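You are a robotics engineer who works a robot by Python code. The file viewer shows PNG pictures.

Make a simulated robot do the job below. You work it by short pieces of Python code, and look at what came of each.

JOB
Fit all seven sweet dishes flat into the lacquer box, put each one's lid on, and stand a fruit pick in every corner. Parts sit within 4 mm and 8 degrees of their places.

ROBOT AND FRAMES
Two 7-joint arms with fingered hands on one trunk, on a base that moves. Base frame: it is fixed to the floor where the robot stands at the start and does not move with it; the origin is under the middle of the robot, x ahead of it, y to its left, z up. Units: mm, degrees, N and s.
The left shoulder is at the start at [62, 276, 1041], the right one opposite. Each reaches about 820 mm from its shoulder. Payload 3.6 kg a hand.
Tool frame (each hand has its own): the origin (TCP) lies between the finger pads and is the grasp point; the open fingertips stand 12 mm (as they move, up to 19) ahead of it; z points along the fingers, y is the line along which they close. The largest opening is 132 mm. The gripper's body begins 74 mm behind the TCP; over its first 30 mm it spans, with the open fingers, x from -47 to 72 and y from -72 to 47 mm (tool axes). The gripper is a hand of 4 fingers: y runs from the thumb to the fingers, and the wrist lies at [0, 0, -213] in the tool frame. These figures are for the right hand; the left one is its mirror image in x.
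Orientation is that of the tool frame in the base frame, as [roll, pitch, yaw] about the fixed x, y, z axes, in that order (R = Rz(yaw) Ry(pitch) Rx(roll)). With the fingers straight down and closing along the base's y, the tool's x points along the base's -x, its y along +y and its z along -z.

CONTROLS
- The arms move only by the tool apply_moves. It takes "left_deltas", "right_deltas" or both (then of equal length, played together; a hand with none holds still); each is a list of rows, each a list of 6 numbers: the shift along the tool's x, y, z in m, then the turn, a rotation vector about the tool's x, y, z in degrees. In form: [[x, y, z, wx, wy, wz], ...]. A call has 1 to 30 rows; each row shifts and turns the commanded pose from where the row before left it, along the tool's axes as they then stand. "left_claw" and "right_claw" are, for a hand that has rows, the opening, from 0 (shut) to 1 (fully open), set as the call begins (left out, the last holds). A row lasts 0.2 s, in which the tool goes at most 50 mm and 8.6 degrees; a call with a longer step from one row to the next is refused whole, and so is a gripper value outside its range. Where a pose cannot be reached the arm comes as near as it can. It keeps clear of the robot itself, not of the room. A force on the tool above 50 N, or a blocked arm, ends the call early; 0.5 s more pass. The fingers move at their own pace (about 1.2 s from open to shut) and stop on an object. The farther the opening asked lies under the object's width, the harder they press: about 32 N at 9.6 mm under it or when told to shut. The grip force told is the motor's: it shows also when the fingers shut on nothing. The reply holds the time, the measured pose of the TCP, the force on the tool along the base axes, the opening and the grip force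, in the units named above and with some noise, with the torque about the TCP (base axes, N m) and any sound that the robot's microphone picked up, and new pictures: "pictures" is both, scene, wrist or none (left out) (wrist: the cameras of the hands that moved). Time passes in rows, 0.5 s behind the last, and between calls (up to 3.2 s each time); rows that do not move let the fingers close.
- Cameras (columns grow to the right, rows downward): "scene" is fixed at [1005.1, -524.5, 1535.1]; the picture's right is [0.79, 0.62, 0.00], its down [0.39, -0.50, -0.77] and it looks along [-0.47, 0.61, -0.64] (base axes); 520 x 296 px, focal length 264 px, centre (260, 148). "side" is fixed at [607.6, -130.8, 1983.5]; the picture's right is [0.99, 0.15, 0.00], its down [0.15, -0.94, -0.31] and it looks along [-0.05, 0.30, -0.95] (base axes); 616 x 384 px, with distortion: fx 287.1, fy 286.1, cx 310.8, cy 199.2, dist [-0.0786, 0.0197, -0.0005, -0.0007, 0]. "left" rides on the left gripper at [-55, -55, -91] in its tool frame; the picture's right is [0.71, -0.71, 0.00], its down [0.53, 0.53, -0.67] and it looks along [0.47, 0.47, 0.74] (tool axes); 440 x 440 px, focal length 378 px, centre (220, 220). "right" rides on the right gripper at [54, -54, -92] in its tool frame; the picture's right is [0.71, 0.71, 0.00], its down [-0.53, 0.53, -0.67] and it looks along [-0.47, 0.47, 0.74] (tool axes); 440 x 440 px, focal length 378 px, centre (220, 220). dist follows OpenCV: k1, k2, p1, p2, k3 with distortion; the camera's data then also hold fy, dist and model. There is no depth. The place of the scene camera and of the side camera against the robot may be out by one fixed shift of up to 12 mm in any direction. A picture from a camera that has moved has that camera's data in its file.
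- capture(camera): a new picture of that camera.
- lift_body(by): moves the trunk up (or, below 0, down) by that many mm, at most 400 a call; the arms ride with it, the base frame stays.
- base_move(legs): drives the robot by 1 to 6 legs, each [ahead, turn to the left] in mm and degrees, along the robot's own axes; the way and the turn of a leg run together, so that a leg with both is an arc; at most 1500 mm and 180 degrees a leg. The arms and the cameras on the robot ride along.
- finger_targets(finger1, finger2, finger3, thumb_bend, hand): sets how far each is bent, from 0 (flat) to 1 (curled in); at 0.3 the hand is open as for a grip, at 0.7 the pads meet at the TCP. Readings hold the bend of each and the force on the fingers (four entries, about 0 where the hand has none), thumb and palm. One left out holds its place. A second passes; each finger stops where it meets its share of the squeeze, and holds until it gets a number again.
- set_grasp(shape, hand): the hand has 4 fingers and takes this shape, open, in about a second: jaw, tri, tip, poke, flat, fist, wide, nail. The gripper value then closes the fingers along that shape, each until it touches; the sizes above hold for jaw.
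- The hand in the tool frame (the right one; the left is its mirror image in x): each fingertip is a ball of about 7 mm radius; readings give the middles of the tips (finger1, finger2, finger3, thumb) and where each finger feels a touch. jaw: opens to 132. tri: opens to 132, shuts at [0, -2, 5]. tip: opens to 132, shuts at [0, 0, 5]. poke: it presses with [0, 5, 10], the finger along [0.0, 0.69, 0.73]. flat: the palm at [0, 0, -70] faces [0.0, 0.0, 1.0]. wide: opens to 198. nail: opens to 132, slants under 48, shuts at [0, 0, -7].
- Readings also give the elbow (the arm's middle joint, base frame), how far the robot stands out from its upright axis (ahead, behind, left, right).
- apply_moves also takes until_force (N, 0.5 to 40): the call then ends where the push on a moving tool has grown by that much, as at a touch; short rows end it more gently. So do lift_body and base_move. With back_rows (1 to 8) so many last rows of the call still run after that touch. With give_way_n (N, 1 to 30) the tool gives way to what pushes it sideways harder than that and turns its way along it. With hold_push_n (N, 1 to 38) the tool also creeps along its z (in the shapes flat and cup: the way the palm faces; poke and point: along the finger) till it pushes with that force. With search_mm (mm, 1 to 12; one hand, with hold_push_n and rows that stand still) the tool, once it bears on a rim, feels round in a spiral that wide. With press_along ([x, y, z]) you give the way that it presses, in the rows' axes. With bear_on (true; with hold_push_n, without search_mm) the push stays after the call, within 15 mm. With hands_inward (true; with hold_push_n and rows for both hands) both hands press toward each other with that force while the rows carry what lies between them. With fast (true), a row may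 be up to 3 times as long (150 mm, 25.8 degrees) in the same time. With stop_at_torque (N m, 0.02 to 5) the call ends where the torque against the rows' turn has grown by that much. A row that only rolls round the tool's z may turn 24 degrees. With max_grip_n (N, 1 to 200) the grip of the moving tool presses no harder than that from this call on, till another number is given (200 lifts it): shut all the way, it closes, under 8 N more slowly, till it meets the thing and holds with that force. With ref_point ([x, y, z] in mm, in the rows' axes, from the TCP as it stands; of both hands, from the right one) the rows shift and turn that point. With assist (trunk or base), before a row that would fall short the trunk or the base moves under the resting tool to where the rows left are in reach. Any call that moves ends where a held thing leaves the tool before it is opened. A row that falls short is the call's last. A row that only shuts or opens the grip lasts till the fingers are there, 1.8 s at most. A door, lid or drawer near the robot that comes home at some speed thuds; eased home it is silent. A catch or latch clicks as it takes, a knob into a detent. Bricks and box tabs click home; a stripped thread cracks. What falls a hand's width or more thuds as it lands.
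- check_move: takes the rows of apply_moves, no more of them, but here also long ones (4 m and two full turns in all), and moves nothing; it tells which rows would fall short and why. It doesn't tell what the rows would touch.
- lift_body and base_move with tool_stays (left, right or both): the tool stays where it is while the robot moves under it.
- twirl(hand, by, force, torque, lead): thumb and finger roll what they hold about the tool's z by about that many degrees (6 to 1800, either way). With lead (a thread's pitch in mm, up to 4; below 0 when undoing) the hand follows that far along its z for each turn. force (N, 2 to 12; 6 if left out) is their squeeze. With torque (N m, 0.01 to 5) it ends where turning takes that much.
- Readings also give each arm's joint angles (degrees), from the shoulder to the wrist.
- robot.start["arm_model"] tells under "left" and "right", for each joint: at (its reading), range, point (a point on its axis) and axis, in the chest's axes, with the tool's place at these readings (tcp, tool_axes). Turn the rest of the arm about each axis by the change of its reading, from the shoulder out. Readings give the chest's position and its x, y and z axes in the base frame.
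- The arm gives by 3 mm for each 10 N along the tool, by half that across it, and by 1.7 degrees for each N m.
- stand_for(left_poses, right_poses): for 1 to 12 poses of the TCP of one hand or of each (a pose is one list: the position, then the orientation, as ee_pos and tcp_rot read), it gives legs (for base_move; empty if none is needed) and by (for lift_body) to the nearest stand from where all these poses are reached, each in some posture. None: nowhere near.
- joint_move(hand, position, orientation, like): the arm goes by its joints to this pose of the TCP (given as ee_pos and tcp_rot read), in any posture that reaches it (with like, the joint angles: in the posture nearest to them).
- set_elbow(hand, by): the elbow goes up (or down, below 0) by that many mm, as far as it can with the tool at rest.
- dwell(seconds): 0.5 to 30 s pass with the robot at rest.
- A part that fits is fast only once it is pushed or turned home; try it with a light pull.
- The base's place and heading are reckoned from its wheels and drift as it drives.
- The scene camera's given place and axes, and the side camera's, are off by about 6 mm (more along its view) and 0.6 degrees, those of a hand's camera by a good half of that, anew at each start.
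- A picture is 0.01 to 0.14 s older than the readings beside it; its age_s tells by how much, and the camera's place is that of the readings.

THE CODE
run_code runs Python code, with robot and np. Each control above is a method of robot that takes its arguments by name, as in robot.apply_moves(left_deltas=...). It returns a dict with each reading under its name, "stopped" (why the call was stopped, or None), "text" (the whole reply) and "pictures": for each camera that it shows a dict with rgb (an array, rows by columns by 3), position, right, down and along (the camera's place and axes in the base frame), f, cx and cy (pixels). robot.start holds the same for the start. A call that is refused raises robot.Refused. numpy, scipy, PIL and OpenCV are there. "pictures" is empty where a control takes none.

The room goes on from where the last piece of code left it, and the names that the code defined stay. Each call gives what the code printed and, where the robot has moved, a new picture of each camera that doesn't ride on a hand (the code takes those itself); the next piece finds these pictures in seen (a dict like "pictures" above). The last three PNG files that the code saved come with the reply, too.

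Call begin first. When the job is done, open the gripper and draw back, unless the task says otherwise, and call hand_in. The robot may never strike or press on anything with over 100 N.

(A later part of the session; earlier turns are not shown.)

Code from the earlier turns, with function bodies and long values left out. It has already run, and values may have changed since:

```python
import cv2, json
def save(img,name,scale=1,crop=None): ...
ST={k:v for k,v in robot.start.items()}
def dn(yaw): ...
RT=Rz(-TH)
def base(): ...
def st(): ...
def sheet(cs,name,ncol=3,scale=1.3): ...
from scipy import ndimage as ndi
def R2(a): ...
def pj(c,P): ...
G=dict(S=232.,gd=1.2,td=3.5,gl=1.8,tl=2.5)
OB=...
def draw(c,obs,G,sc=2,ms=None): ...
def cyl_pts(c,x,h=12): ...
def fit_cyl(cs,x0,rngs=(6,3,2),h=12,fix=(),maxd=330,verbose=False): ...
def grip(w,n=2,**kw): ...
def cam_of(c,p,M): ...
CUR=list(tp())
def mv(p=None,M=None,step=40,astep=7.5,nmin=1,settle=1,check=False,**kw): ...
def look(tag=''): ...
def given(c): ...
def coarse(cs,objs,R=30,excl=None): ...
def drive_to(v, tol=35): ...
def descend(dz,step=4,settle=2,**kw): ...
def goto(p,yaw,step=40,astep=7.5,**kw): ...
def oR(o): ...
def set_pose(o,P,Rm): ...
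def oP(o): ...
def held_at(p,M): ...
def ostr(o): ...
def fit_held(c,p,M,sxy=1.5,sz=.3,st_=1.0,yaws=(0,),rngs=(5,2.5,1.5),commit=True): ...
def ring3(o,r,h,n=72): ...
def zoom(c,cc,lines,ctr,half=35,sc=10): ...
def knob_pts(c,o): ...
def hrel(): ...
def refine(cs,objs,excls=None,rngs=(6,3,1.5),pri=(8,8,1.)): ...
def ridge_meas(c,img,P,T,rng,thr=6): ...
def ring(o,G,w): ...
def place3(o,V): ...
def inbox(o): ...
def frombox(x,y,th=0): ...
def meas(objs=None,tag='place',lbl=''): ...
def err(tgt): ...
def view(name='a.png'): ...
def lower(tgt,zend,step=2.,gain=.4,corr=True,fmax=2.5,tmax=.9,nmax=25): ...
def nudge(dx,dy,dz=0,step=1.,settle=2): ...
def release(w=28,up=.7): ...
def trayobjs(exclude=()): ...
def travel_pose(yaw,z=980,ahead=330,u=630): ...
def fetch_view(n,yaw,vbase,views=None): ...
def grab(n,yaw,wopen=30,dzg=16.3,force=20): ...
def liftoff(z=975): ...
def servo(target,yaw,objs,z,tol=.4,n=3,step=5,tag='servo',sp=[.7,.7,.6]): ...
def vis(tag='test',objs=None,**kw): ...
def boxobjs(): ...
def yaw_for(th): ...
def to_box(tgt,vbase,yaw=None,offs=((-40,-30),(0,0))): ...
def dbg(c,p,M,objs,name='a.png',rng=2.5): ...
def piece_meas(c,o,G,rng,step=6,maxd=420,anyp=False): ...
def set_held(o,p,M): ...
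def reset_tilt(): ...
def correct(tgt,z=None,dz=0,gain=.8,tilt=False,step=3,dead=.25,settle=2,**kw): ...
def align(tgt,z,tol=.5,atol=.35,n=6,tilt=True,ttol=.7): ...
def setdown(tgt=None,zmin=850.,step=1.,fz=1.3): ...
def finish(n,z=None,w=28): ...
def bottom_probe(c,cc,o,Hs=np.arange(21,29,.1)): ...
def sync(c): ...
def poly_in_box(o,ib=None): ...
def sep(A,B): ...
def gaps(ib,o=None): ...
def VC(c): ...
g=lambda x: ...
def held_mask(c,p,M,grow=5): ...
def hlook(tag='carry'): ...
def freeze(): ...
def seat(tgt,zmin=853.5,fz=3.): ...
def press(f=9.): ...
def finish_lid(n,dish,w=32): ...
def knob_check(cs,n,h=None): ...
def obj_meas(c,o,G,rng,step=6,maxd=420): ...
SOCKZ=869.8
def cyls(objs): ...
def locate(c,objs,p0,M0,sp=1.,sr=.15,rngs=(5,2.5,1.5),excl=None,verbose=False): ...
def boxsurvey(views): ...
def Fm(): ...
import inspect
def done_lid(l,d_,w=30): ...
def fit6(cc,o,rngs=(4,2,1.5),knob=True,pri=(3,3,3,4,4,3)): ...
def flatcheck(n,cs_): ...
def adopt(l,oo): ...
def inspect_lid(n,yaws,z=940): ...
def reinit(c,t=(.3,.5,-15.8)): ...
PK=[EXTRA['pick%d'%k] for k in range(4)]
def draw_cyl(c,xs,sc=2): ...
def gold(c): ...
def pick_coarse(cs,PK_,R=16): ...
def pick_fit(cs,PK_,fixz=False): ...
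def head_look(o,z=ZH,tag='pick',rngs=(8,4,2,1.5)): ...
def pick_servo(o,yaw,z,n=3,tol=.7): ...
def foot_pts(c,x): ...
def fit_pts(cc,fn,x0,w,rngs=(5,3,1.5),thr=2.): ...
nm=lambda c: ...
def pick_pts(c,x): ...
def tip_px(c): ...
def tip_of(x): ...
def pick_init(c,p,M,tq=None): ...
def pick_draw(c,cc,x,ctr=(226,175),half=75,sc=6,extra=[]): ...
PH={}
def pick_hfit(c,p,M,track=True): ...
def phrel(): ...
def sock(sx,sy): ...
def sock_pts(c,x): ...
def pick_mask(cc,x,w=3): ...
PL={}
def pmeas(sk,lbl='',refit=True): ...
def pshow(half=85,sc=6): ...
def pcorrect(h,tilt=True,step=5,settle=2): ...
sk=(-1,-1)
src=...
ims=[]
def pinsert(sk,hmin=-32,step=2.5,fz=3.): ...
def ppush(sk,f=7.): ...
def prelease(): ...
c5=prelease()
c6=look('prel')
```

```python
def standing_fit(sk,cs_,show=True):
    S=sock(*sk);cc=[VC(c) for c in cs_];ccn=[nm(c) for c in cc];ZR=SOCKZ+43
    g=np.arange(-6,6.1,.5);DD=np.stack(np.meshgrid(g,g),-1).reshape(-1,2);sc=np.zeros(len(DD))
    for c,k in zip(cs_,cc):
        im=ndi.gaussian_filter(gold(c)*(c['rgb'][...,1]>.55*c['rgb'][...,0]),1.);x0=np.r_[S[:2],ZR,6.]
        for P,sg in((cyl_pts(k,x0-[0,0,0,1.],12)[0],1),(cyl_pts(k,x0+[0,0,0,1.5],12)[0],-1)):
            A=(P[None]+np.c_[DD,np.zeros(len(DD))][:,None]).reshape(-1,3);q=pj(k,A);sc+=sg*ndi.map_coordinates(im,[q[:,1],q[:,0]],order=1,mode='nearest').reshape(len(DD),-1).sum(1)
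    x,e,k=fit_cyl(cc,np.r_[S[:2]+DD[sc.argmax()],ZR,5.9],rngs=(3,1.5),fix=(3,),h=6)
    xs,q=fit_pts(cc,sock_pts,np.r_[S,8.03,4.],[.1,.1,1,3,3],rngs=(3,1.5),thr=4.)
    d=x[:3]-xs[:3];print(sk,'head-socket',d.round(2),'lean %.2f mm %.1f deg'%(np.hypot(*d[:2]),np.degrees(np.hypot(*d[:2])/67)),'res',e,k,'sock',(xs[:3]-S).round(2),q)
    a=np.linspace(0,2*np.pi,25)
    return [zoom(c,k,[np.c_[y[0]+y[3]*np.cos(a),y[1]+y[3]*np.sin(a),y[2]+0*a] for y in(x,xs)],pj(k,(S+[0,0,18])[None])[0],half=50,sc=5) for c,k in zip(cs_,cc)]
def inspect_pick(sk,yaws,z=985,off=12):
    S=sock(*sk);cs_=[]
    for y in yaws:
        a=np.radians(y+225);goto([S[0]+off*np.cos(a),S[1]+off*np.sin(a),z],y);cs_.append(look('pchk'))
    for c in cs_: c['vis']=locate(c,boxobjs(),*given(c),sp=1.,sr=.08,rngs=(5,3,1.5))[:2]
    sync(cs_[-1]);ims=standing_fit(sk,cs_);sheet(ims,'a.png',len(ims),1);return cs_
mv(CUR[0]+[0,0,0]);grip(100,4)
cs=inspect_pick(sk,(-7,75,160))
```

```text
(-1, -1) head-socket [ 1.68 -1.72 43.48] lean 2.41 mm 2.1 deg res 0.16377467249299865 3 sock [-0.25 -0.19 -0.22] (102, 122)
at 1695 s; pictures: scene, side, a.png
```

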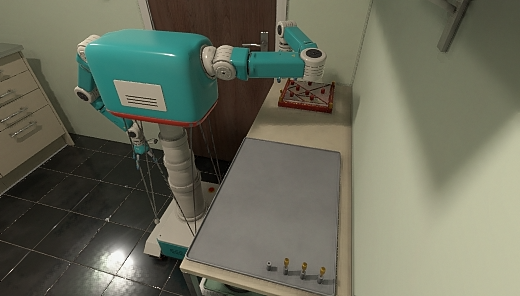

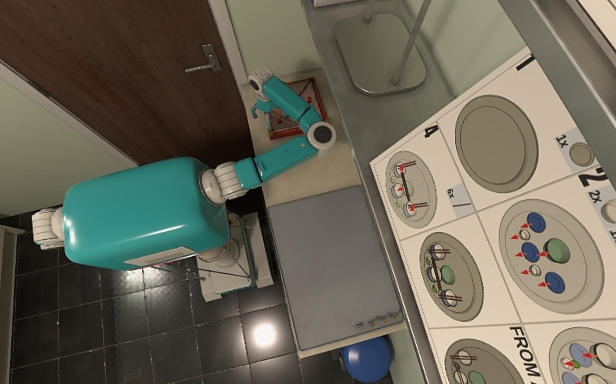

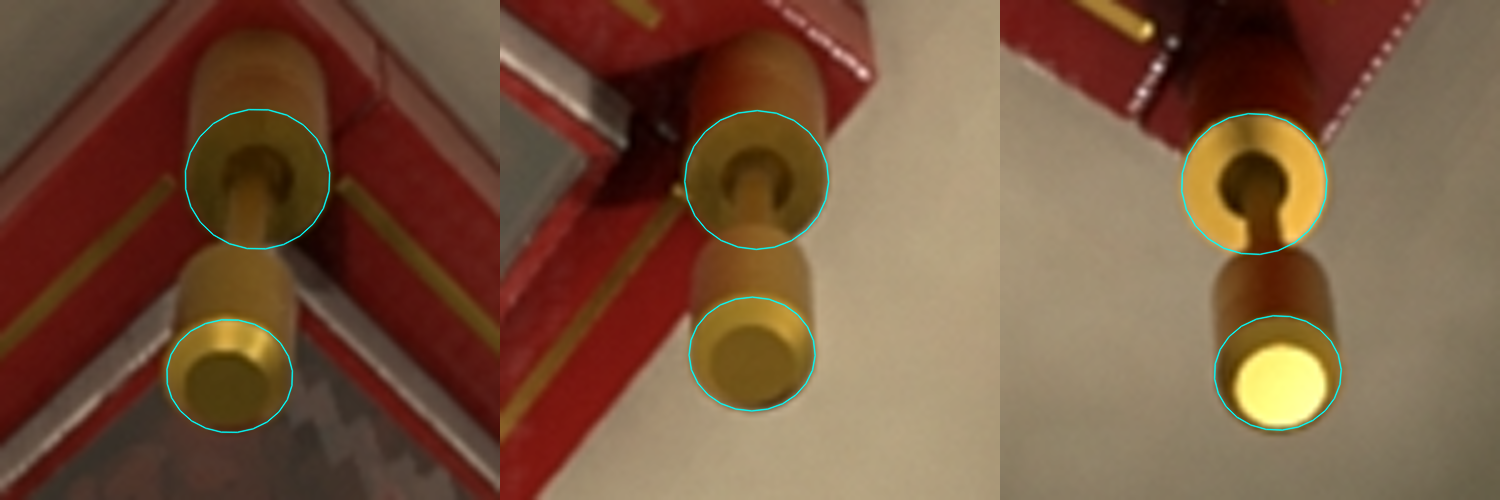

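```python
def approach_pick(k,yaw=38,vb=-835):
    mv([CUR[0][0],CUR[0][1],1000],step=25);travel_pose(yaw,z=1000);drive_to(vb);rem=PK[k:];o=PK[k];cs_=[]
    for y in(yaw-70,yaw):
        a=np.radians(y+225);goto([min(o['x']+10*np.cos(a),715),o['y']+10*np.sin(a),970],y);cs_.append(look('pick'))
    pick_coarse(cs_,rem);sync(cs_[-1]);pick_fit(cs_,[o],fixz=True)
    grip(32,5);goto([o['x'],o['y'],950],yaw,step=15)
    mv([o['x'],o['y'],920],dn(yaw),step=12,settle=2,check=True)
    c,p,M,e=pick_servo(o,yaw,920,n=2,tol=1.2)
    if np.linalg.norm(e[:2])>2.5: raise RuntimeError('not centred')
    mv(CUR[0]+[0,0,890.5-p[2]],step=6,settle=2)
    c,p,M,e=pick_servo(o,yaw,890,n=3,tol=.7);st()
    cc=nm(cam_of(c,p,M));xf,q=fit_pts([cc],foot_pts,[o['x'],o['y'],824.8,6.2],[.03,.03,100,.1]);print('foot-TCP',(xf[:2]-p[:2]).round(2),xf[3].round(2),q)
    save(draw_cyl(cam_of(c,p,M),[c['head'],xf]),'a.png',1);return c
cpre=approach_pick(1)
```

```text
base [   6.4 -824.9   82.7] map [  59.7 -839.2   89.1]
pick coarse [ 6.5 -1. ] 7.1
pick1 [ 660.53 -598.81  892.4     6.  ] 0.3 2
  head 729 [ 658.63 -598.82] res 0.23 freez [ 658.9 -596.8  889.5] tool [ 658.67 -597.58  920.24] yaw 38.02 tilt [-0.2  -0.07]
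   err [-0.01 -1.6  -0.24]
  head 730 [ 658.99 -598.7 ] res 0.21 freez [ 659.2 -596.5  889.4] tool [ 658.79 -600.16  920.83] yaw 37.97 tilt [-0.27 -0.02]
   err [ 0.23  1.1  -0.83]
  head 731 [ 658.83 -600.45] res 0.17 freez [ 659.3 -597.8  889.7] tool [ 657.98 -601.5   889.89] yaw 37.94 tilt [-0.3   0.03]
   err [0.88 0.7  0.11]
  head 732 [ 658.91 -600.36] res 0.23 freez [ 659.2 -598.4  890.4] tool [ 658.06 -601.46  890.16] yaw 37.95 tilt [-0.33  0.  ]
   err [ 0.88  0.74 -0.16]
  head 733 [ 658.89 -600.36] res 0.20 freez [ 659.2 -598.2  890.2] tool [ 658.06 -601.47  890.15] yaw 37.95 tilt [-0.34 -0.  ]
   err [ 0.85  0.76 -0.15]
  head 734 [ 660.36 -598.69] res 0.20 freez [ 660.6 -596.9  890.6] tool [ 660.13 -599.42  890.48] yaw 37.98 tilt [-0.31  0.04]
   err [ 0.26  0.36 -0.48]
t 1718.7 p [ 660.1 -597.7  891.1] yaw 38.0 tilt [-0.2 -0. ] F [-0.1 -0.5 -0.7] w 31.1 g 0.0 q [-16  88   8  97  87 -82 -44] elb [ 603. -876. 1146.] stop None
foot-TCP [0.28 0.73] 6.17 (28, 28)
at 1719 s; pictures: scene, side, a.png
```

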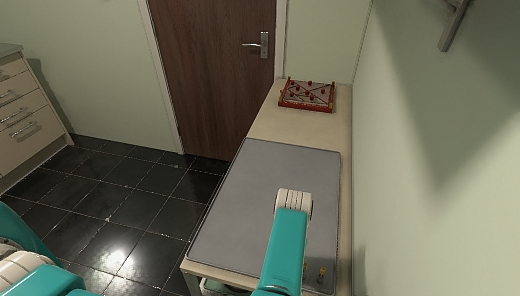

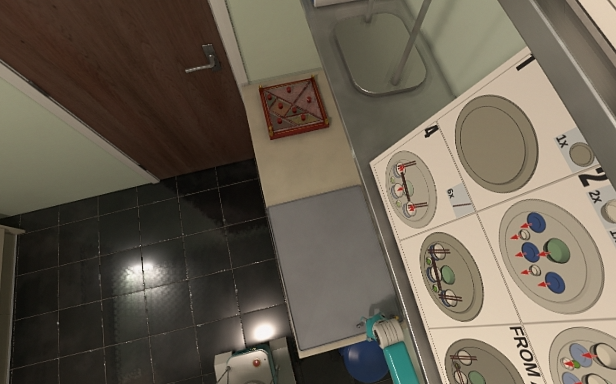

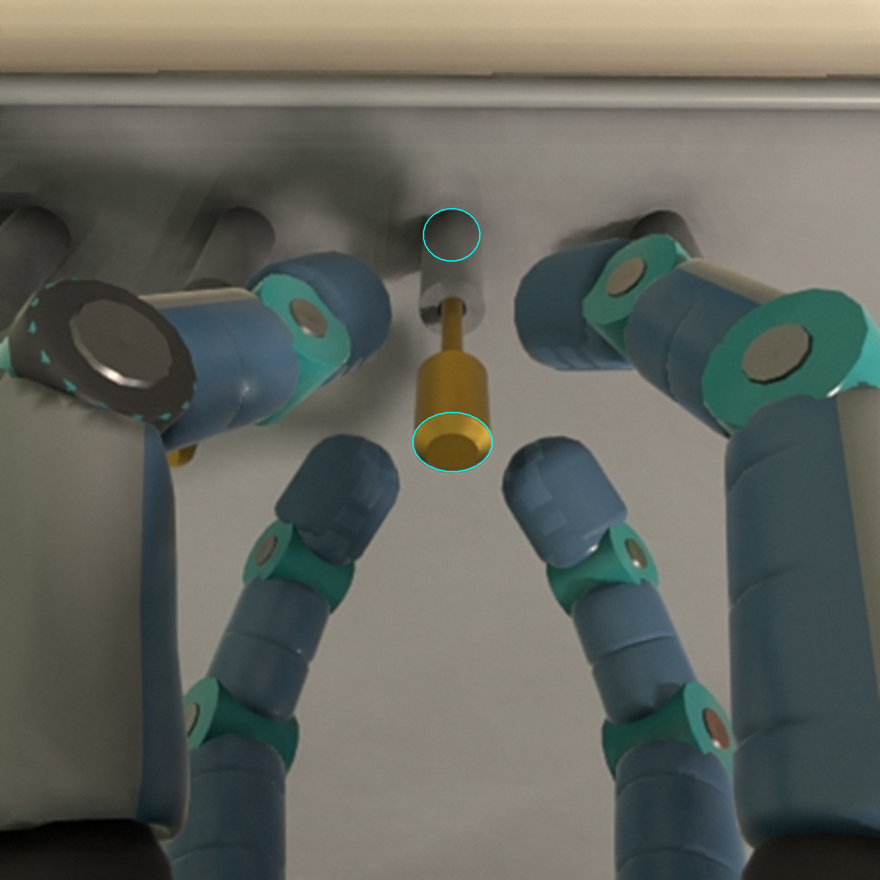

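```python
def take_pick():
    grip(17,3);grip(0,4,max_grip_n=16);print('grip',ST['right_grip_width'],ST['right_finger forces'],ST['right_fingertips'],(RT@ST['right_contact_force']).round(1))
    descend(-4,step=1.5);F=RT@ST['right_contact_force'];print(F.round(1))
    if np.linalg.norm(F)>4: raise RuntimeError('force')
    descend(-14,step=2.5,settle=0);descend(-22,step=3,settle=1);c=look('pgrip');PH.clear();x=pick_hfit(c,*given(c));print(phrel())
    im=pick_draw(c,cam_of(c,*given(c)),x,ctr=(226,160),half=88,sc=5)
    mv([CUR[0][0],CUR[0][1],1005],step=14);c=look('pgrip');x=pick_hfit(c,*given(c));print(phrel());return im
def pick_to_box(vb,views,yaw=-7):
    mv([630,base()[1]+320,1005],step=20,check=True);goto(CUR[0],yaw,astep=5);drive_to(vb);cs_=[]
    for bx,by in views:
        T=frombox(bx,by,0);goto([T[0],T[1],1000],yaw,step=20);c=look('pcarry');x=pick_hfit(c,*given(c));print(phrel());cs_.append(c)
    coarse(cs_,boxobjs(),R=18);refine(cs_,boxobjs());sync(cs_[-1]);st();return cs_
im=take_pick()
cs=pick_to_box(170,((0,20),(60,60)))
sheet([im,draw(VC(cs[-1]),boxobjs(),G)],'a.png',2,1)
```

```text
grip 19.0 [10.2, 9.7, 10.4, 0.0, 9.5, 0.0] [[9.7, 0.5, 1.9], [0.8, 9.3, 1.7], [-10.2, -0.5, 2.0], [0.0, -10.3, 2.6]] [-0.2  1.1 -0.7]
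[-0.5 -0.7  0.3]
ring [ 0.35 -0.79  2.79] tip [  0.08   0.77 -64.19] q (32, 8, 25)
ring [ 0.43 -0.7   2.65] tip [  0.09   0.87 -64.33] q (32, 8, 25)
base [119.9 178.   83.7] map [ 54.3 170.4  90.1]
ring [ 0.56 -0.74  2.75] tip [ -0.07   0.85 -64.22] q (27, 8, 24)
ring [ 0.6  -0.66  2.64] tip [  0.07   0.36 -64.35] q (23, 4, 25)
coarse [ -6. -12.] -0.7 score 2718 next 1275
refine [-0.48 -0.14  0.17] sd [0.43 0.43 0.06] pts [(163, 165), (187, 192)] max corr [0.07 0.29 1.24 0.05 0.1  0.02]
t 1740.9 p [ 791.9  430.7 1000.3] yaw -7.0 tilt [-0.1 -0.3] F [-0.2 -1.  -0.2] w 18.8 g 15.2 q [  4 114 -20  89 115 -75  -8] elb [ 693.  167. 1279.] stop None
at 1741 s; pictures: scene, side, a.png
```

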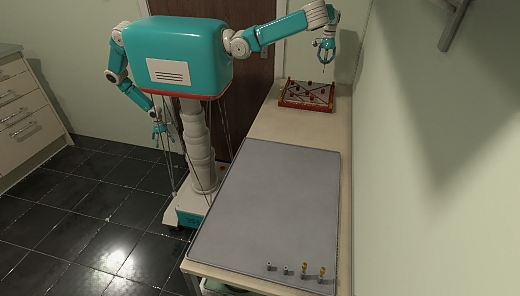

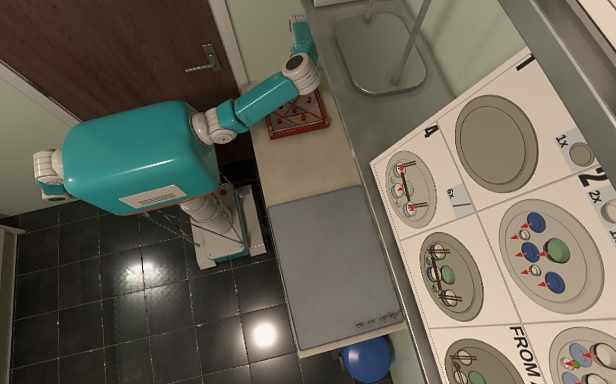

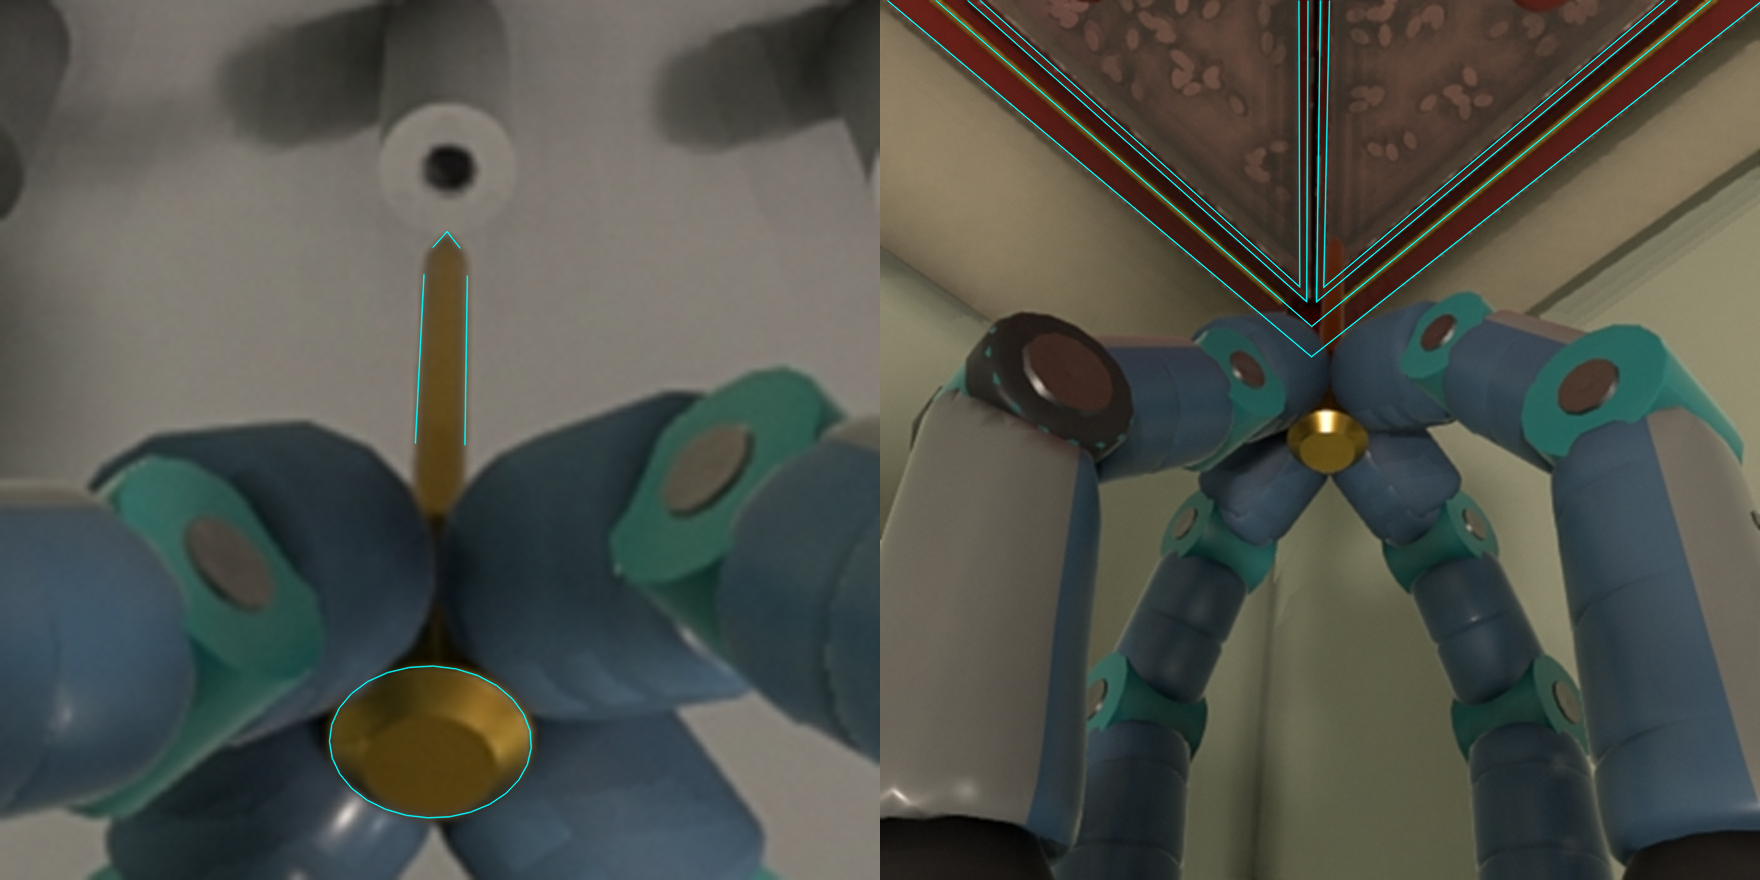

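```python
cc=VC(cs[-1])
def backp(c,q,z):
    d=c['along']+(q[0]-c['cx'])/c['f']*c['right']+(q[1]-c['cy'])/c['f']*c['down'];return c['position']+d*(z-c['position'][2])/d[2]
def tobox(P): b=OB['box'];return R2(-b['th'])@(P[:2]-[b['x'],b['y']])
for q in((0,123.5),(52,160),(440,74),(325,155)): print(q,tobox(backp(cc,q,822)).round(1))
print(ST['text'])
sc_=robot.capture(camera='scene')['pictures']['scene'];sd_=robot.capture(camera='side')['pictures']['side']
a=cv2.resize(sc_['rgb'][0:125,250:400],None,fx=6,fy=6,interpolation=cv2.INTER_CUBIC);b=cv2.resize(sd_['rgb'][0:125,230:380],None,fx=6,fy=6,interpolation=cv2.INTER_CUBIC)
sheet([a,b],'a.png',2,1)
```

```text
(0, 123.5) [232.8  -2.8]
(52, 160) [233.9  42. ]
(440, 74) [-25.5 192.6]
(325, 155) [ 68.5 193.3]
time: 1740.9
left_ee_pos: [-312.0, 243.6, 458.4]
left_tcp_rot: [-179.8, -0.2, -73.4]
left_contact_force: [0.8, -0.2, 0.3]
left_ft_torque: [0.01, 0.03, 0.01]
left_grip_width: 131.9
left_grip_force: 0.1
left_shape: jaw
left_bend: [0.3, 0.3, 0.3, 0.3]
left_finger forces: [0.0, 0.0, 0.1, 0.1, 0.0, 0.1]
left_fingertips: [[-71.9, 0.4, 4.5], [0.0, 72.7, 5.2], [73.0, -0.1, 5.0], [-0.3, -73.0, 4.7]]
left_joint angles: [13.9, 44.2, -90.7, 79.8, -160.4, 36.5, -11.2]
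left_elbow: [-440.2, 166.7, 922.6]
right_ee_pos: [557.0, 708.8, 1000.3]
right_tcp_rot: [-179.9, 0.3, -163.7]
right_contact_force: [0.2, -1.0, -0.2]
right_ft_torque: [-0.03, 0.0, 0.02]
right_grip_width: 18.8
right_grip_force: 15.2
right_shape: jaw
right_bend: [0.7, 0.71, 0.7, 0.65]
right_finger forces: [11.0, 9.5, 10.9, 0.0, 9.0, 0.0]
right_fingertips: [[9.7, 0.5, 1.9], [0.8, 9.3, 1.7], [-10.2, -0.5, 2.0], [0.0, -10.3, 2.6]]
right_touch: [[6.3, 0.3, 2.1], [0.2, 5.0, 2.3], [-6.4, 0.4, 2.5], [0.3, -6.2, 2.5]]
right_joint angles: [4.2, 114.3, -20.0, 89.3, 115.2, -74.7, -7.5]
right_elbow: [570.6, 427.8, 1278.6]
right joints allow a turn about the tool's z of: [200.0, -160.0]
trunk travel left (down, up): [-434.0, 242.0]
robot x, y, heading: [39.7, 210.8, 107.0]
stands out: [380.0, 258.0, 545.0, 686.0]
chest position: [41.0, 216.4, 1157.2]
chest axes: [[-0.2856, 0.958, -0.026], [-0.9583, -0.2857, -0.0003], [-0.0077, 0.0249, 0.9997]]
at 1741 s; pictures: a.png
```

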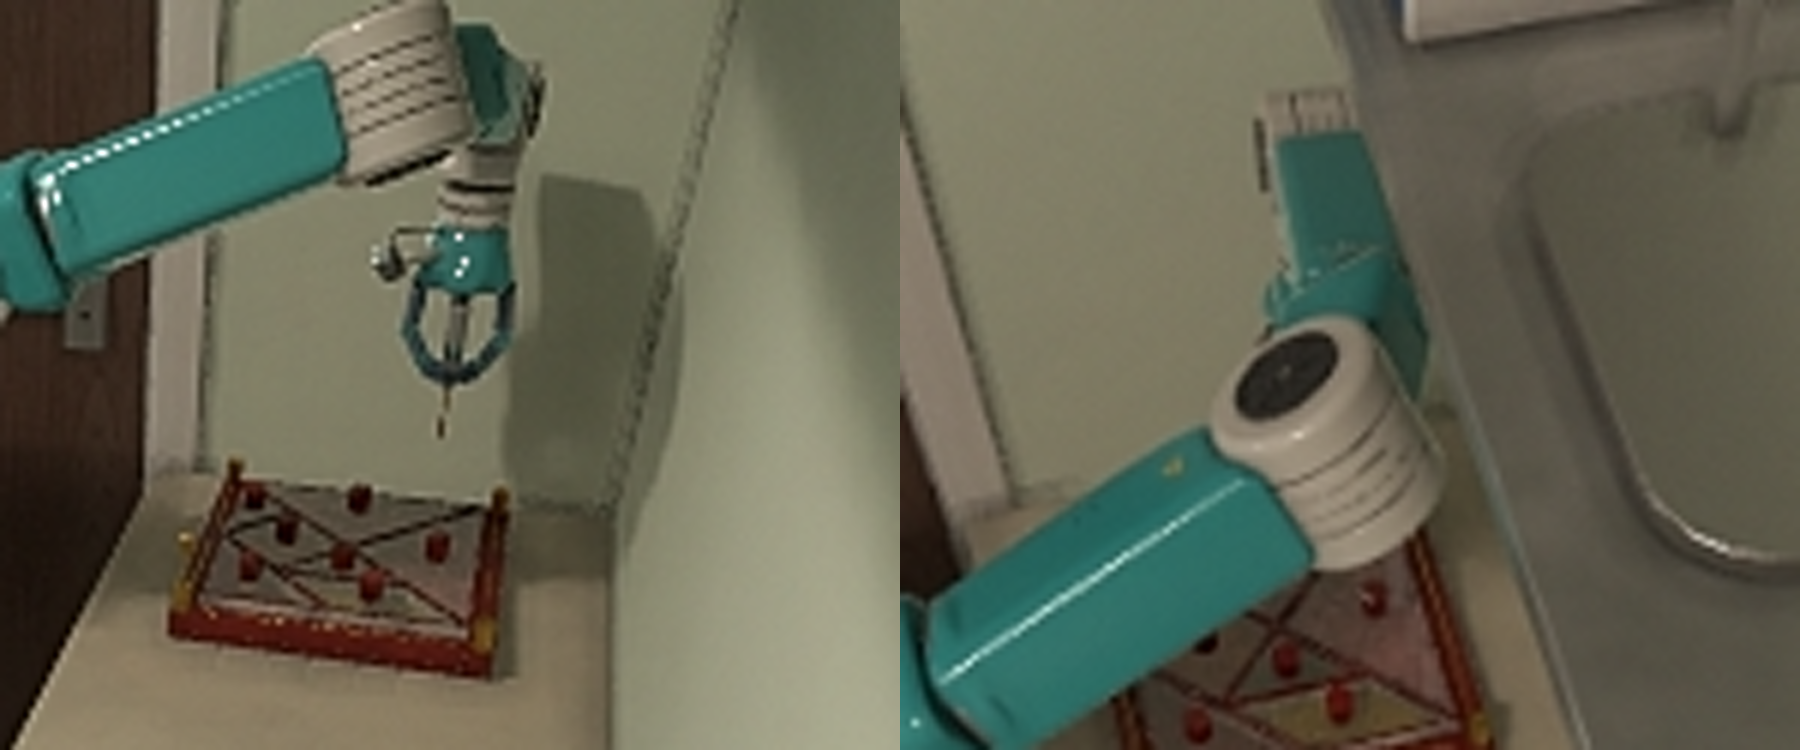

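```python
sk=(1,1);S=sock(*sk)
mv([CUR[0][0],CUR[0][1],972],step=10);st()
P0=CUR[0].copy();T=np.array([S[0],S[1],SOCKZ+65+32])
for f in(.5,.8,1.):
    mv(P0+(T-P0)*f,step=6,check=True,until_force=8);st();print(ST['text'].split('stands out: ')[1].split('\n')[0])
    if ST['stopped']: raise RuntimeError('stopped')
pmeas(sk);pcorrect(22,step=3);pmeas(sk)
sheet([draw(PL['cc'],boxobjs(),G),pshow(88,5)],'a.png',2,1)
```

```text
t 1742.1 p [792.  431.2 972.4] yaw -7.0 tilt [-0.1 -0.3] F [-0.5  0.2 -0.6] w 18.8 g 16.1 q [  3 111 -21  90 112 -73  -6] elb [ 703.  163. 1264.] stop None
t 1744.1 p [828.6 452.3 970.5] yaw -7.0 tilt [-0.1 -0.3] F [-0.1  0.2 -0.3] w 18.8 g 15.9 q [ 17  98 -20  77  98 -86 -10] elb [ 715.  184. 1196.] stop None
[405.0, 258.0, 545.0, 720.0]
t 1745.5 p [849.9 467.4 969.8] yaw -7.1 tilt [-0.1 -0.3] F [ 0.4  0.2 -0.8] w 18.8 g 15.8 q [ 26  92 -23  69  92 -92 -14] elb [ 718.  208. 1175.] stop None
[422.0, 259.0, 545.0, 739.0]
t 1746.6 p [864.9 476.8 969. ] yaw -6.9 tilt [-0.2 -0.3] F [-0.6 -0.1 -0.6] w 18.8 g 16.0 q [ 32  88 -25  62  88 -94 -18] elb [ 716.  227. 1165.] stop None
[433.0, 261.0, 545.0, 752.0]
#739 tip-sock [ 1.17  0.42 35.11] ring-sock [  1.41  -0.93 102.1 ] tilt [1.15 0.21] | sockfit [0.24 0.07] r 7.98 (39, 44) | n 33 pq (32, 8, 24) hz 2.6 F [-0.6 -0.1 -0.6]
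#740 tip-sock [-1.12 -0.84 21.22] ring-sock [-1.07 -0.92 88.22] tilt [0.07 0.05] | sockfit [0.21 0.15] r 7.98 (36, 40) | n 43 pq (32, 8, 24) hz 2.6 F [-0.1 -0.3 -0.2]
at 1748 s; pictures: scene, side, a.png
```

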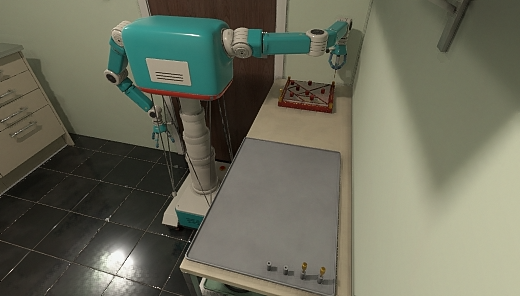

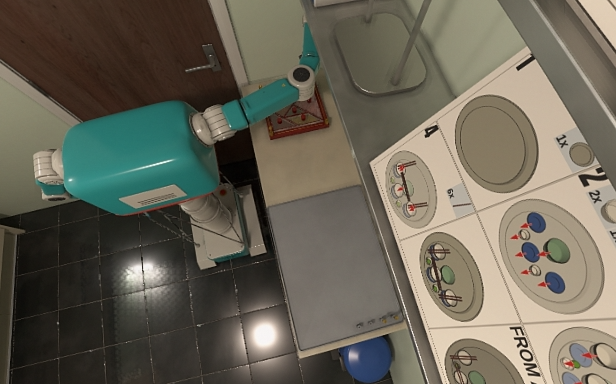

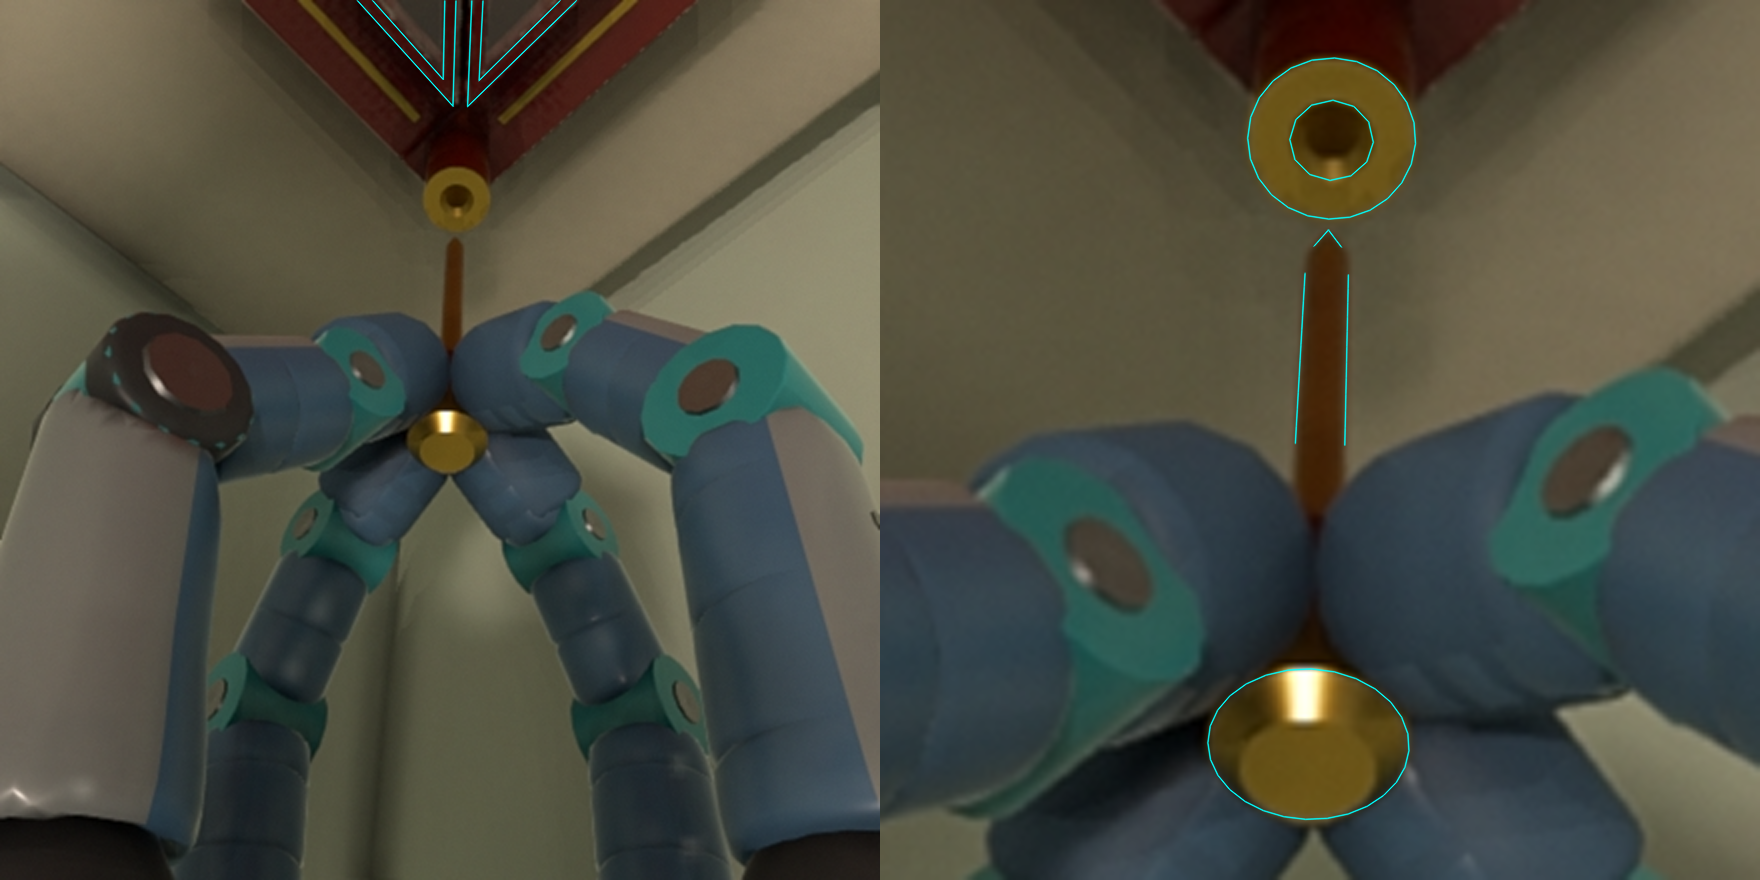

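```python
def pdown(sk):
    for h in(14,8,3):
        pcorrect(h,step=3);pmeas(sk,refit=h>10)
    for k in range(3):
        if np.linalg.norm((PL['tip']-PL['S'])[:2])<1.0: break
        pcorrect(3,step=3);pmeas(sk,refit=False)
    if np.linalg.norm((PL['tip']-PL['S'])[:2])>1.6: raise RuntimeError('not aligned')
    im=pshow(85,5);r=pinsert(sk);print(r);sheet([im,pshow(85,5)],'a.png',2,1)
pdown(sk)
```

```text
#741 tip-sock [-0.22 -0.26 14.35] ring-sock [-5.000e-02 -3.500e-01  8.135e+01] tilt [0.08 0.14] | sockfit [0.28 0.01] r 7.94 (35, 39) | n 40 pq (32, 8, 24) hz 2.6 F [-0.7 -0.1 -0.3]
#742 tip-sock [0.36 0.72 7.71] ring-sock [ 0.53  0.65 74.71] tilt [0.05 0.15] | sockfit [0.22 0.03] r 7.91 (34, 38) | n 45 pq ('kept', 32, 8, 24) hz 2.6 F [ 0.6 -0.5 -0.2]
#743 tip-sock [0.71 0.52 1.71] ring-sock [ 0.88  0.39 68.71] tilt [0.11 0.15] | sockfit [0.26 0.03] r 7.91 (32, 38) | n 48 pq ('kept', 32, 8, 24) hz 2.6 F [ 0.2  0.1 -0.4]
#744 tip-sock [-0.08  0.33  0.61] ring-sock [ 0.15  0.17 67.61] tilt [0.14 0.2 ] | sockfit [ 0.29 -0.03] r 7.94 (33, 36) | n 51 pq ('kept', 31, 7, 24) hz 2.6 F [ 0.5 -0.3 -0.4]
#745 tip-sock [ 0.51  1.11 -2.84] ring-sock [ 0.63  0.96 64.16] tilt [0.13 0.1 ] | sockfit [0.23 0.03] r 7.89 (32, 38) | n 54 pq ('kept', 31, 8, 24) hz 2.6 F [0.7 0.4 0. ]
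#746 tip-sock [ 0.13  1.14 -6.61] ring-sock [ 0.3   1.07 60.39] tilt [0.05 0.15] | sockfit [0.18 0.03] r 7.82 (30, 33) | n 60 pq ('kept', 24, 4, 24) hz 2.6 F [1.  1.  0.1]
#747 tip-sock [-0.83  0.5  -7.42] ring-sock [-0.73  0.31 59.58] tilt [0.16 0.09] | sockfit [ 0.23 -0.06] r 7.90 (28, 33) | n 58 pq ('kept', 21, 4, 23) hz 2.6 F [-0.1 -0.3 -0.8]
#748 tip-sock [-1.05 -0.29 -9.92] ring-sock [-0.82 -0.57 57.08] tilt [0.24 0.19] | sockfit [ 0.19 -0.02] r 7.92 (26, 30) | n 66 pq ('kept', 22, 5, 25) hz 2.6 F [ 0.  -0.4 -0.2]
#749 tip-sock [  0.38   0.36 -12.6 ] ring-sock [ 0.52  0.23 54.4 ] tilt [0.11 0.12] | sockfit [0.15 0.03] r 7.90 (27, 32) | n 63 pq ('kept', 20, 3, 25) hz 2.6 F [ 0.1  1.2 -0.8]
#750 tip-sock [  1.07   0.75 -15.51] ring-sock [ 1.22  0.58 51.49] tilt [0.14 0.13] | sockfit [ 0.19 -0.06] r 7.78 (25, 29) | n 64 pq ('kept', 15, 0, 25) hz 2.6 F [ 0.3  0.3 -0.6]
#751 tip-sock [  0.19   0.08 -16.88] ring-sock [ 0.26 -0.1  50.12] tilt [0.16 0.06] | sockfit [ 0.15 -0.05] r 7.79 (23, 27) | n 64 pq ('kept', 14, 3, 25) hz 2.6 F [-0.1 -0.1 -0.9]
#752 tip-sock [  0.15  -0.14 -20.67] ring-sock [ 0.38 -0.26 46.33] tilt [0.1  0.19] | sockfit [ 0.08 -0.12] r 7.71 (19, 22) | n 65 pq ('kept', 11, 2, 25) hz 2.6 F [-0.6  0.6 -0.3]
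#753 tip-sock [  0.03  -1.18 -20.89] ring-sock [ 0.18 -1.3  46.1 ] tilt [0.1  0.13] | sockfit [ 0.01 -0.12] r 7.72 (13, 19) | n 68 pq ('kept', 14, 0, 25) hz 2.6 F [-0.1 -0.4 -0.9]
#754 tip-sock [ -0.94  -0.17 -21.66] ring-sock [-0.73 -0.25 45.34] tilt [0.07 0.18] | sockfit [-0.01 -0.07] r 7.74 (16, 19) | n 67 pq ('kept', 12, 0, 24) hz 2.6 F [-0.1  0.5 -0.2]
#755 tip-sock [  0.64   0.13 -24.2 ] ring-sock [ 0.74  0.05 42.8 ] tilt [0.07 0.09] | sockfit [-0.15 -0.1 ] r 7.61 (16, 19) | n 68 pq ('kept', 9, 0, 26) hz 2.6 F [ 0.2 -0.7  0.3]
#756 tip-sock [ -0.85   0.51 -24.44] ring-sock [-0.73  0.32 42.56] tilt [0.16 0.1 ] | sockfit [ 0.26 -0.07] r 7.90 (14, 17) | n 67 pq ('kept', 10, 0, 25) hz 2.6 F [ 0.5 -0.4  2.9]
OFF [863.45 475.88 910.1 ] yaw -6.91 tilt [-1.06 -0.48] wanted [861.06 475.31 905.41] yaw -6.94 tilt [-1.02 -0.51]
#757 tip-sock [-1.000e-02  2.900e-01 -2.466e+01] ring-sock [3.000e-02 1.000e-02 4.234e+01] tilt [0.24 0.04] | sockfit [-0.   -0.07] r 7.74 (15, 19) | n 68 pq ('kept', 10, 0, 25) hz 2.6 F [-0.1 -0.6  5.8]
force
at 1764 s; pictures: scene, side, a.png
```

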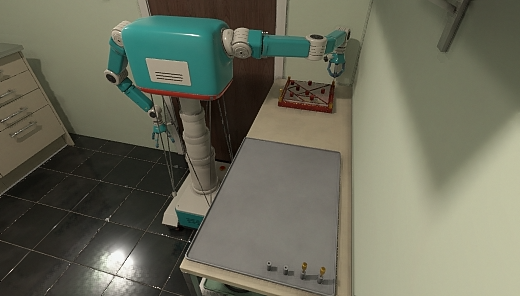

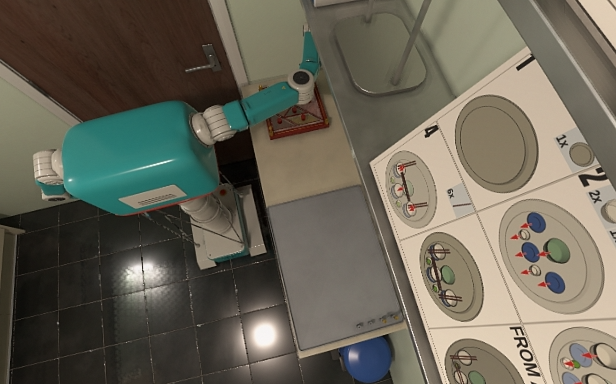

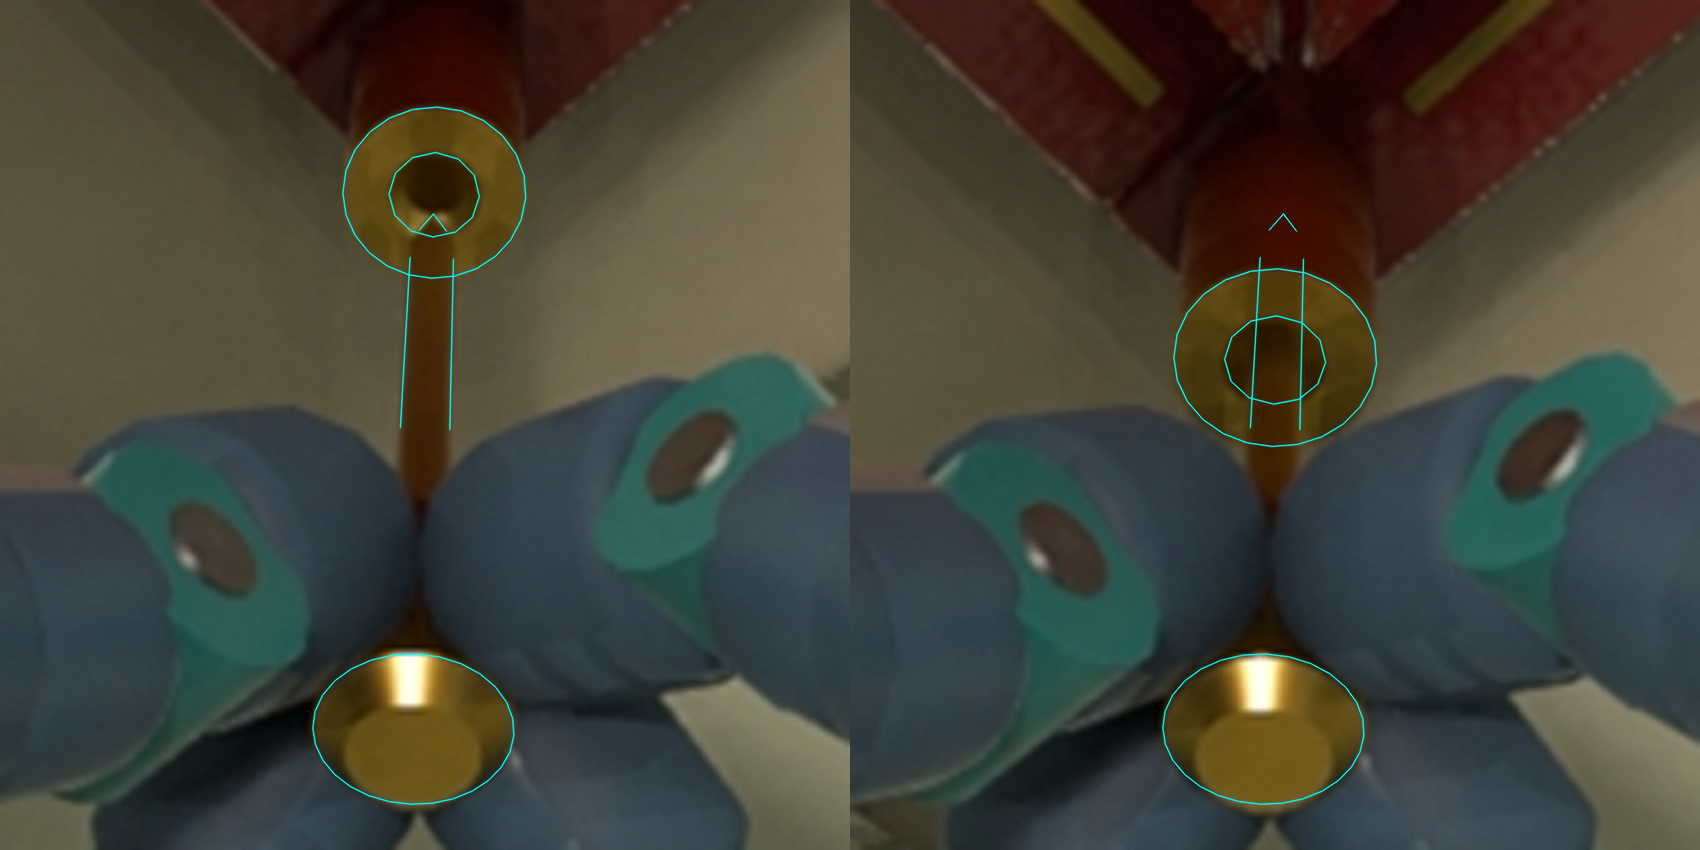

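```python
def pease(sk):
    sync(PL['c']);mv(CUR[0],settle=3)
    for k in range(5):
        F=RT@ST['right_contact_force']
        if F[2]<2.5: break
        descend(-.8,step=1.,settle=3)
    pmeas(sk,'eased ',refit=False)
def prelease(z=975):
    grip(24,4);grip(34,3);print('released',ST['right_grip_width'],ST['right_finger forces'],(RT@ST['right_contact_force']).round(1));c=look('prel')
    if max(ST['right_finger forces'])>1.: raise RuntimeError('a finger still touches')
    descend(-30,step=4,settle=0);mv([CUR[0][0],CUR[0][1],z],step=10);PH.clear();return c
pease(sk);c5=prelease();c6=look('prel')
T=frombox(40,40,0);goto([T[0],T[1],985],-7,step=15);grip(100,4);c7=look('prel');st()
sheet([c5['rgb'],c6['rgb'],c7['rgb']],'a.png',3,1.35)
```

```text
eased #758 tip-sock [ -0.59   1.45 -25.12] ring-sock [-0.44  1.35 41.88] tilt [0.09 0.13] | sockfit [-0.12 -0.2 ] r 7.55 (14, 19) | n 66 pq ('kept', 10, 0, 26) hz 2.6 F [-0.  -0.3  1.8]
released 34.8 [0.1, 0.0, 0.0, 0.0, 0.0, 0.1] [-0.6  0.6  0.4]
OFF [863.69 478.71 970.7 ] yaw -6.91 tilt [-1.34 -0.24] wanted [862.09 476.46 975.  ] yaw -6.84 tilt [-1.04 -0.49]
OFF [761.69 397.1  983.6 ] yaw -6.90 tilt [ 0.19 -0.12] wanted [764.74 401.44 985.  ] yaw -7.00 tilt [0. 0.]
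t 1779.3 p [762.1 397.4 983.7] yaw -6.9 tilt [ 0.1 -0.1] F [1.1 0.5 0.7] w 99.3 g 0.0 q [  3 129 -34 102 128 -57 -11] elb [ 661.  166. 1339.] stop None
at 1779 s; pictures: scene, side, a.png
```

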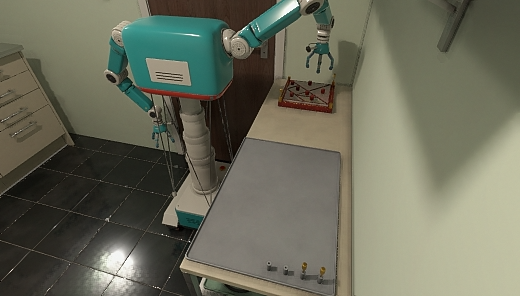

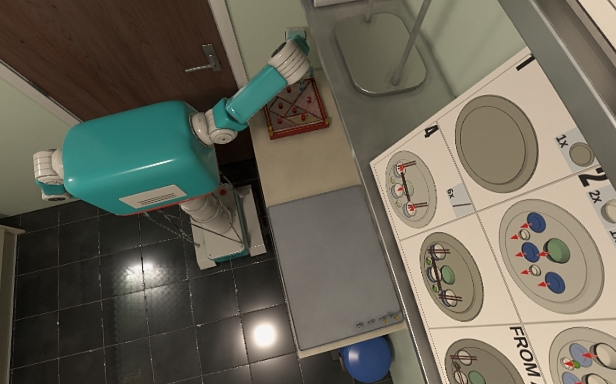

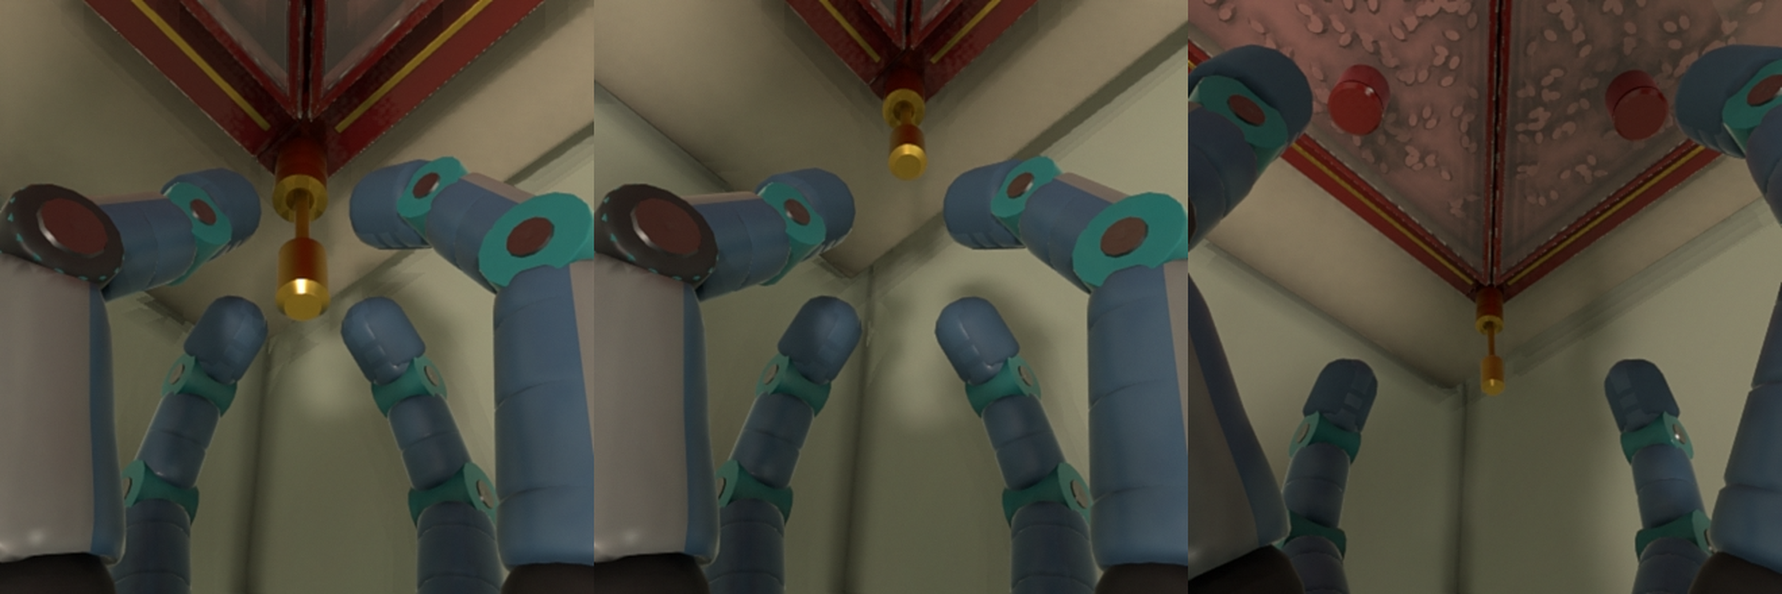

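```python
grip(40,4)
goto([660,base()[1]+290,985],-7,step=15);st()
drive_to(-150);grip(100,4)
cpre=approach_pick(2,vb=-850)
```

```text
t 1783.8 p [660.1 470.6 986.3] yaw -6.8 tilt [ 0.1 -0.1] F [-1.3  0.2 -0.5] w 40.5 g 0.1 q [-25 130   6 107 123 -59  12] elb [ 659.  216. 1338.] stop None
base [  86.6 -149.5   83.8] map [  68.5 -151.5   90.7]
base [  17.8 -848.    84.5] map [  84.4 -853.2   91.4]
pick coarse [5. 2.] 5.7
pick2 [ 694.15 -613.35  892.4     6.  ] 0.27 2
  head 764 [ 695.99 -612.98] res 0.17 freez [ 696.2 -611.3  890.1] tool [ 696.42 -615.98  920.75] yaw 38.10 tilt [-0.12 -0.14]
   err [-0.4   2.64 -0.75]
  head 765 [ 696.57 -613.52] res 0.23 freez [ 696.8 -611.6  889.7] tool [ 696.97 -613.89  920.79] yaw 38.03 tilt [-0.09 -0.08]
   err [-0.37  0.01 -0.79]
  head 766 [ 694.97 -613.05] res 0.22 freez [ 695.2 -611.3  890.6] tool [ 694.24 -613.13  889.54] yaw 37.91 tilt [-0.14 -0.15]
   err [ 0.76 -0.28  0.46]
  head 767 [ 695.03 -613.19] res 0.23 freez [ 695.3 -611.3  890.5] tool [ 694.3  -613.54  889.99] yaw 37.93 tilt [-0.09 -0.13]
   err [ 0.76 -0.01  0.01]
  head 768 [ 694.49 -614.75] res 0.41 freez [ 694.9 -612.1  889.6] tool [ 694.03 -614.15  889.41] yaw 38.07 tilt [-0.23 -0.12]
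   err [ 0.49 -0.96  0.59]
  head 769 [ 694.47 -614.78] res 0.29 freez [ 694.8 -612.1  889.6] tool [ 693.96 -613.99  889.43] yaw 38.07 tilt [-0.21 -0.11]
   err [ 0.53 -1.16  0.57]
t 1810.6 p [ 696.5 -612.6  891.2] yaw 38.0 tilt [-0.  -0.3] F [-0.4  0.1  0.1] w 31.6 g 0.0 q [  9 108 -39  91 110 -60 -53] elb [ 605. -849. 1240.] stop None
foot-TCP [ 0.61 -0.31] 6.11 (27, 28)
at 1811 s; pictures: scene, side, a.png
```

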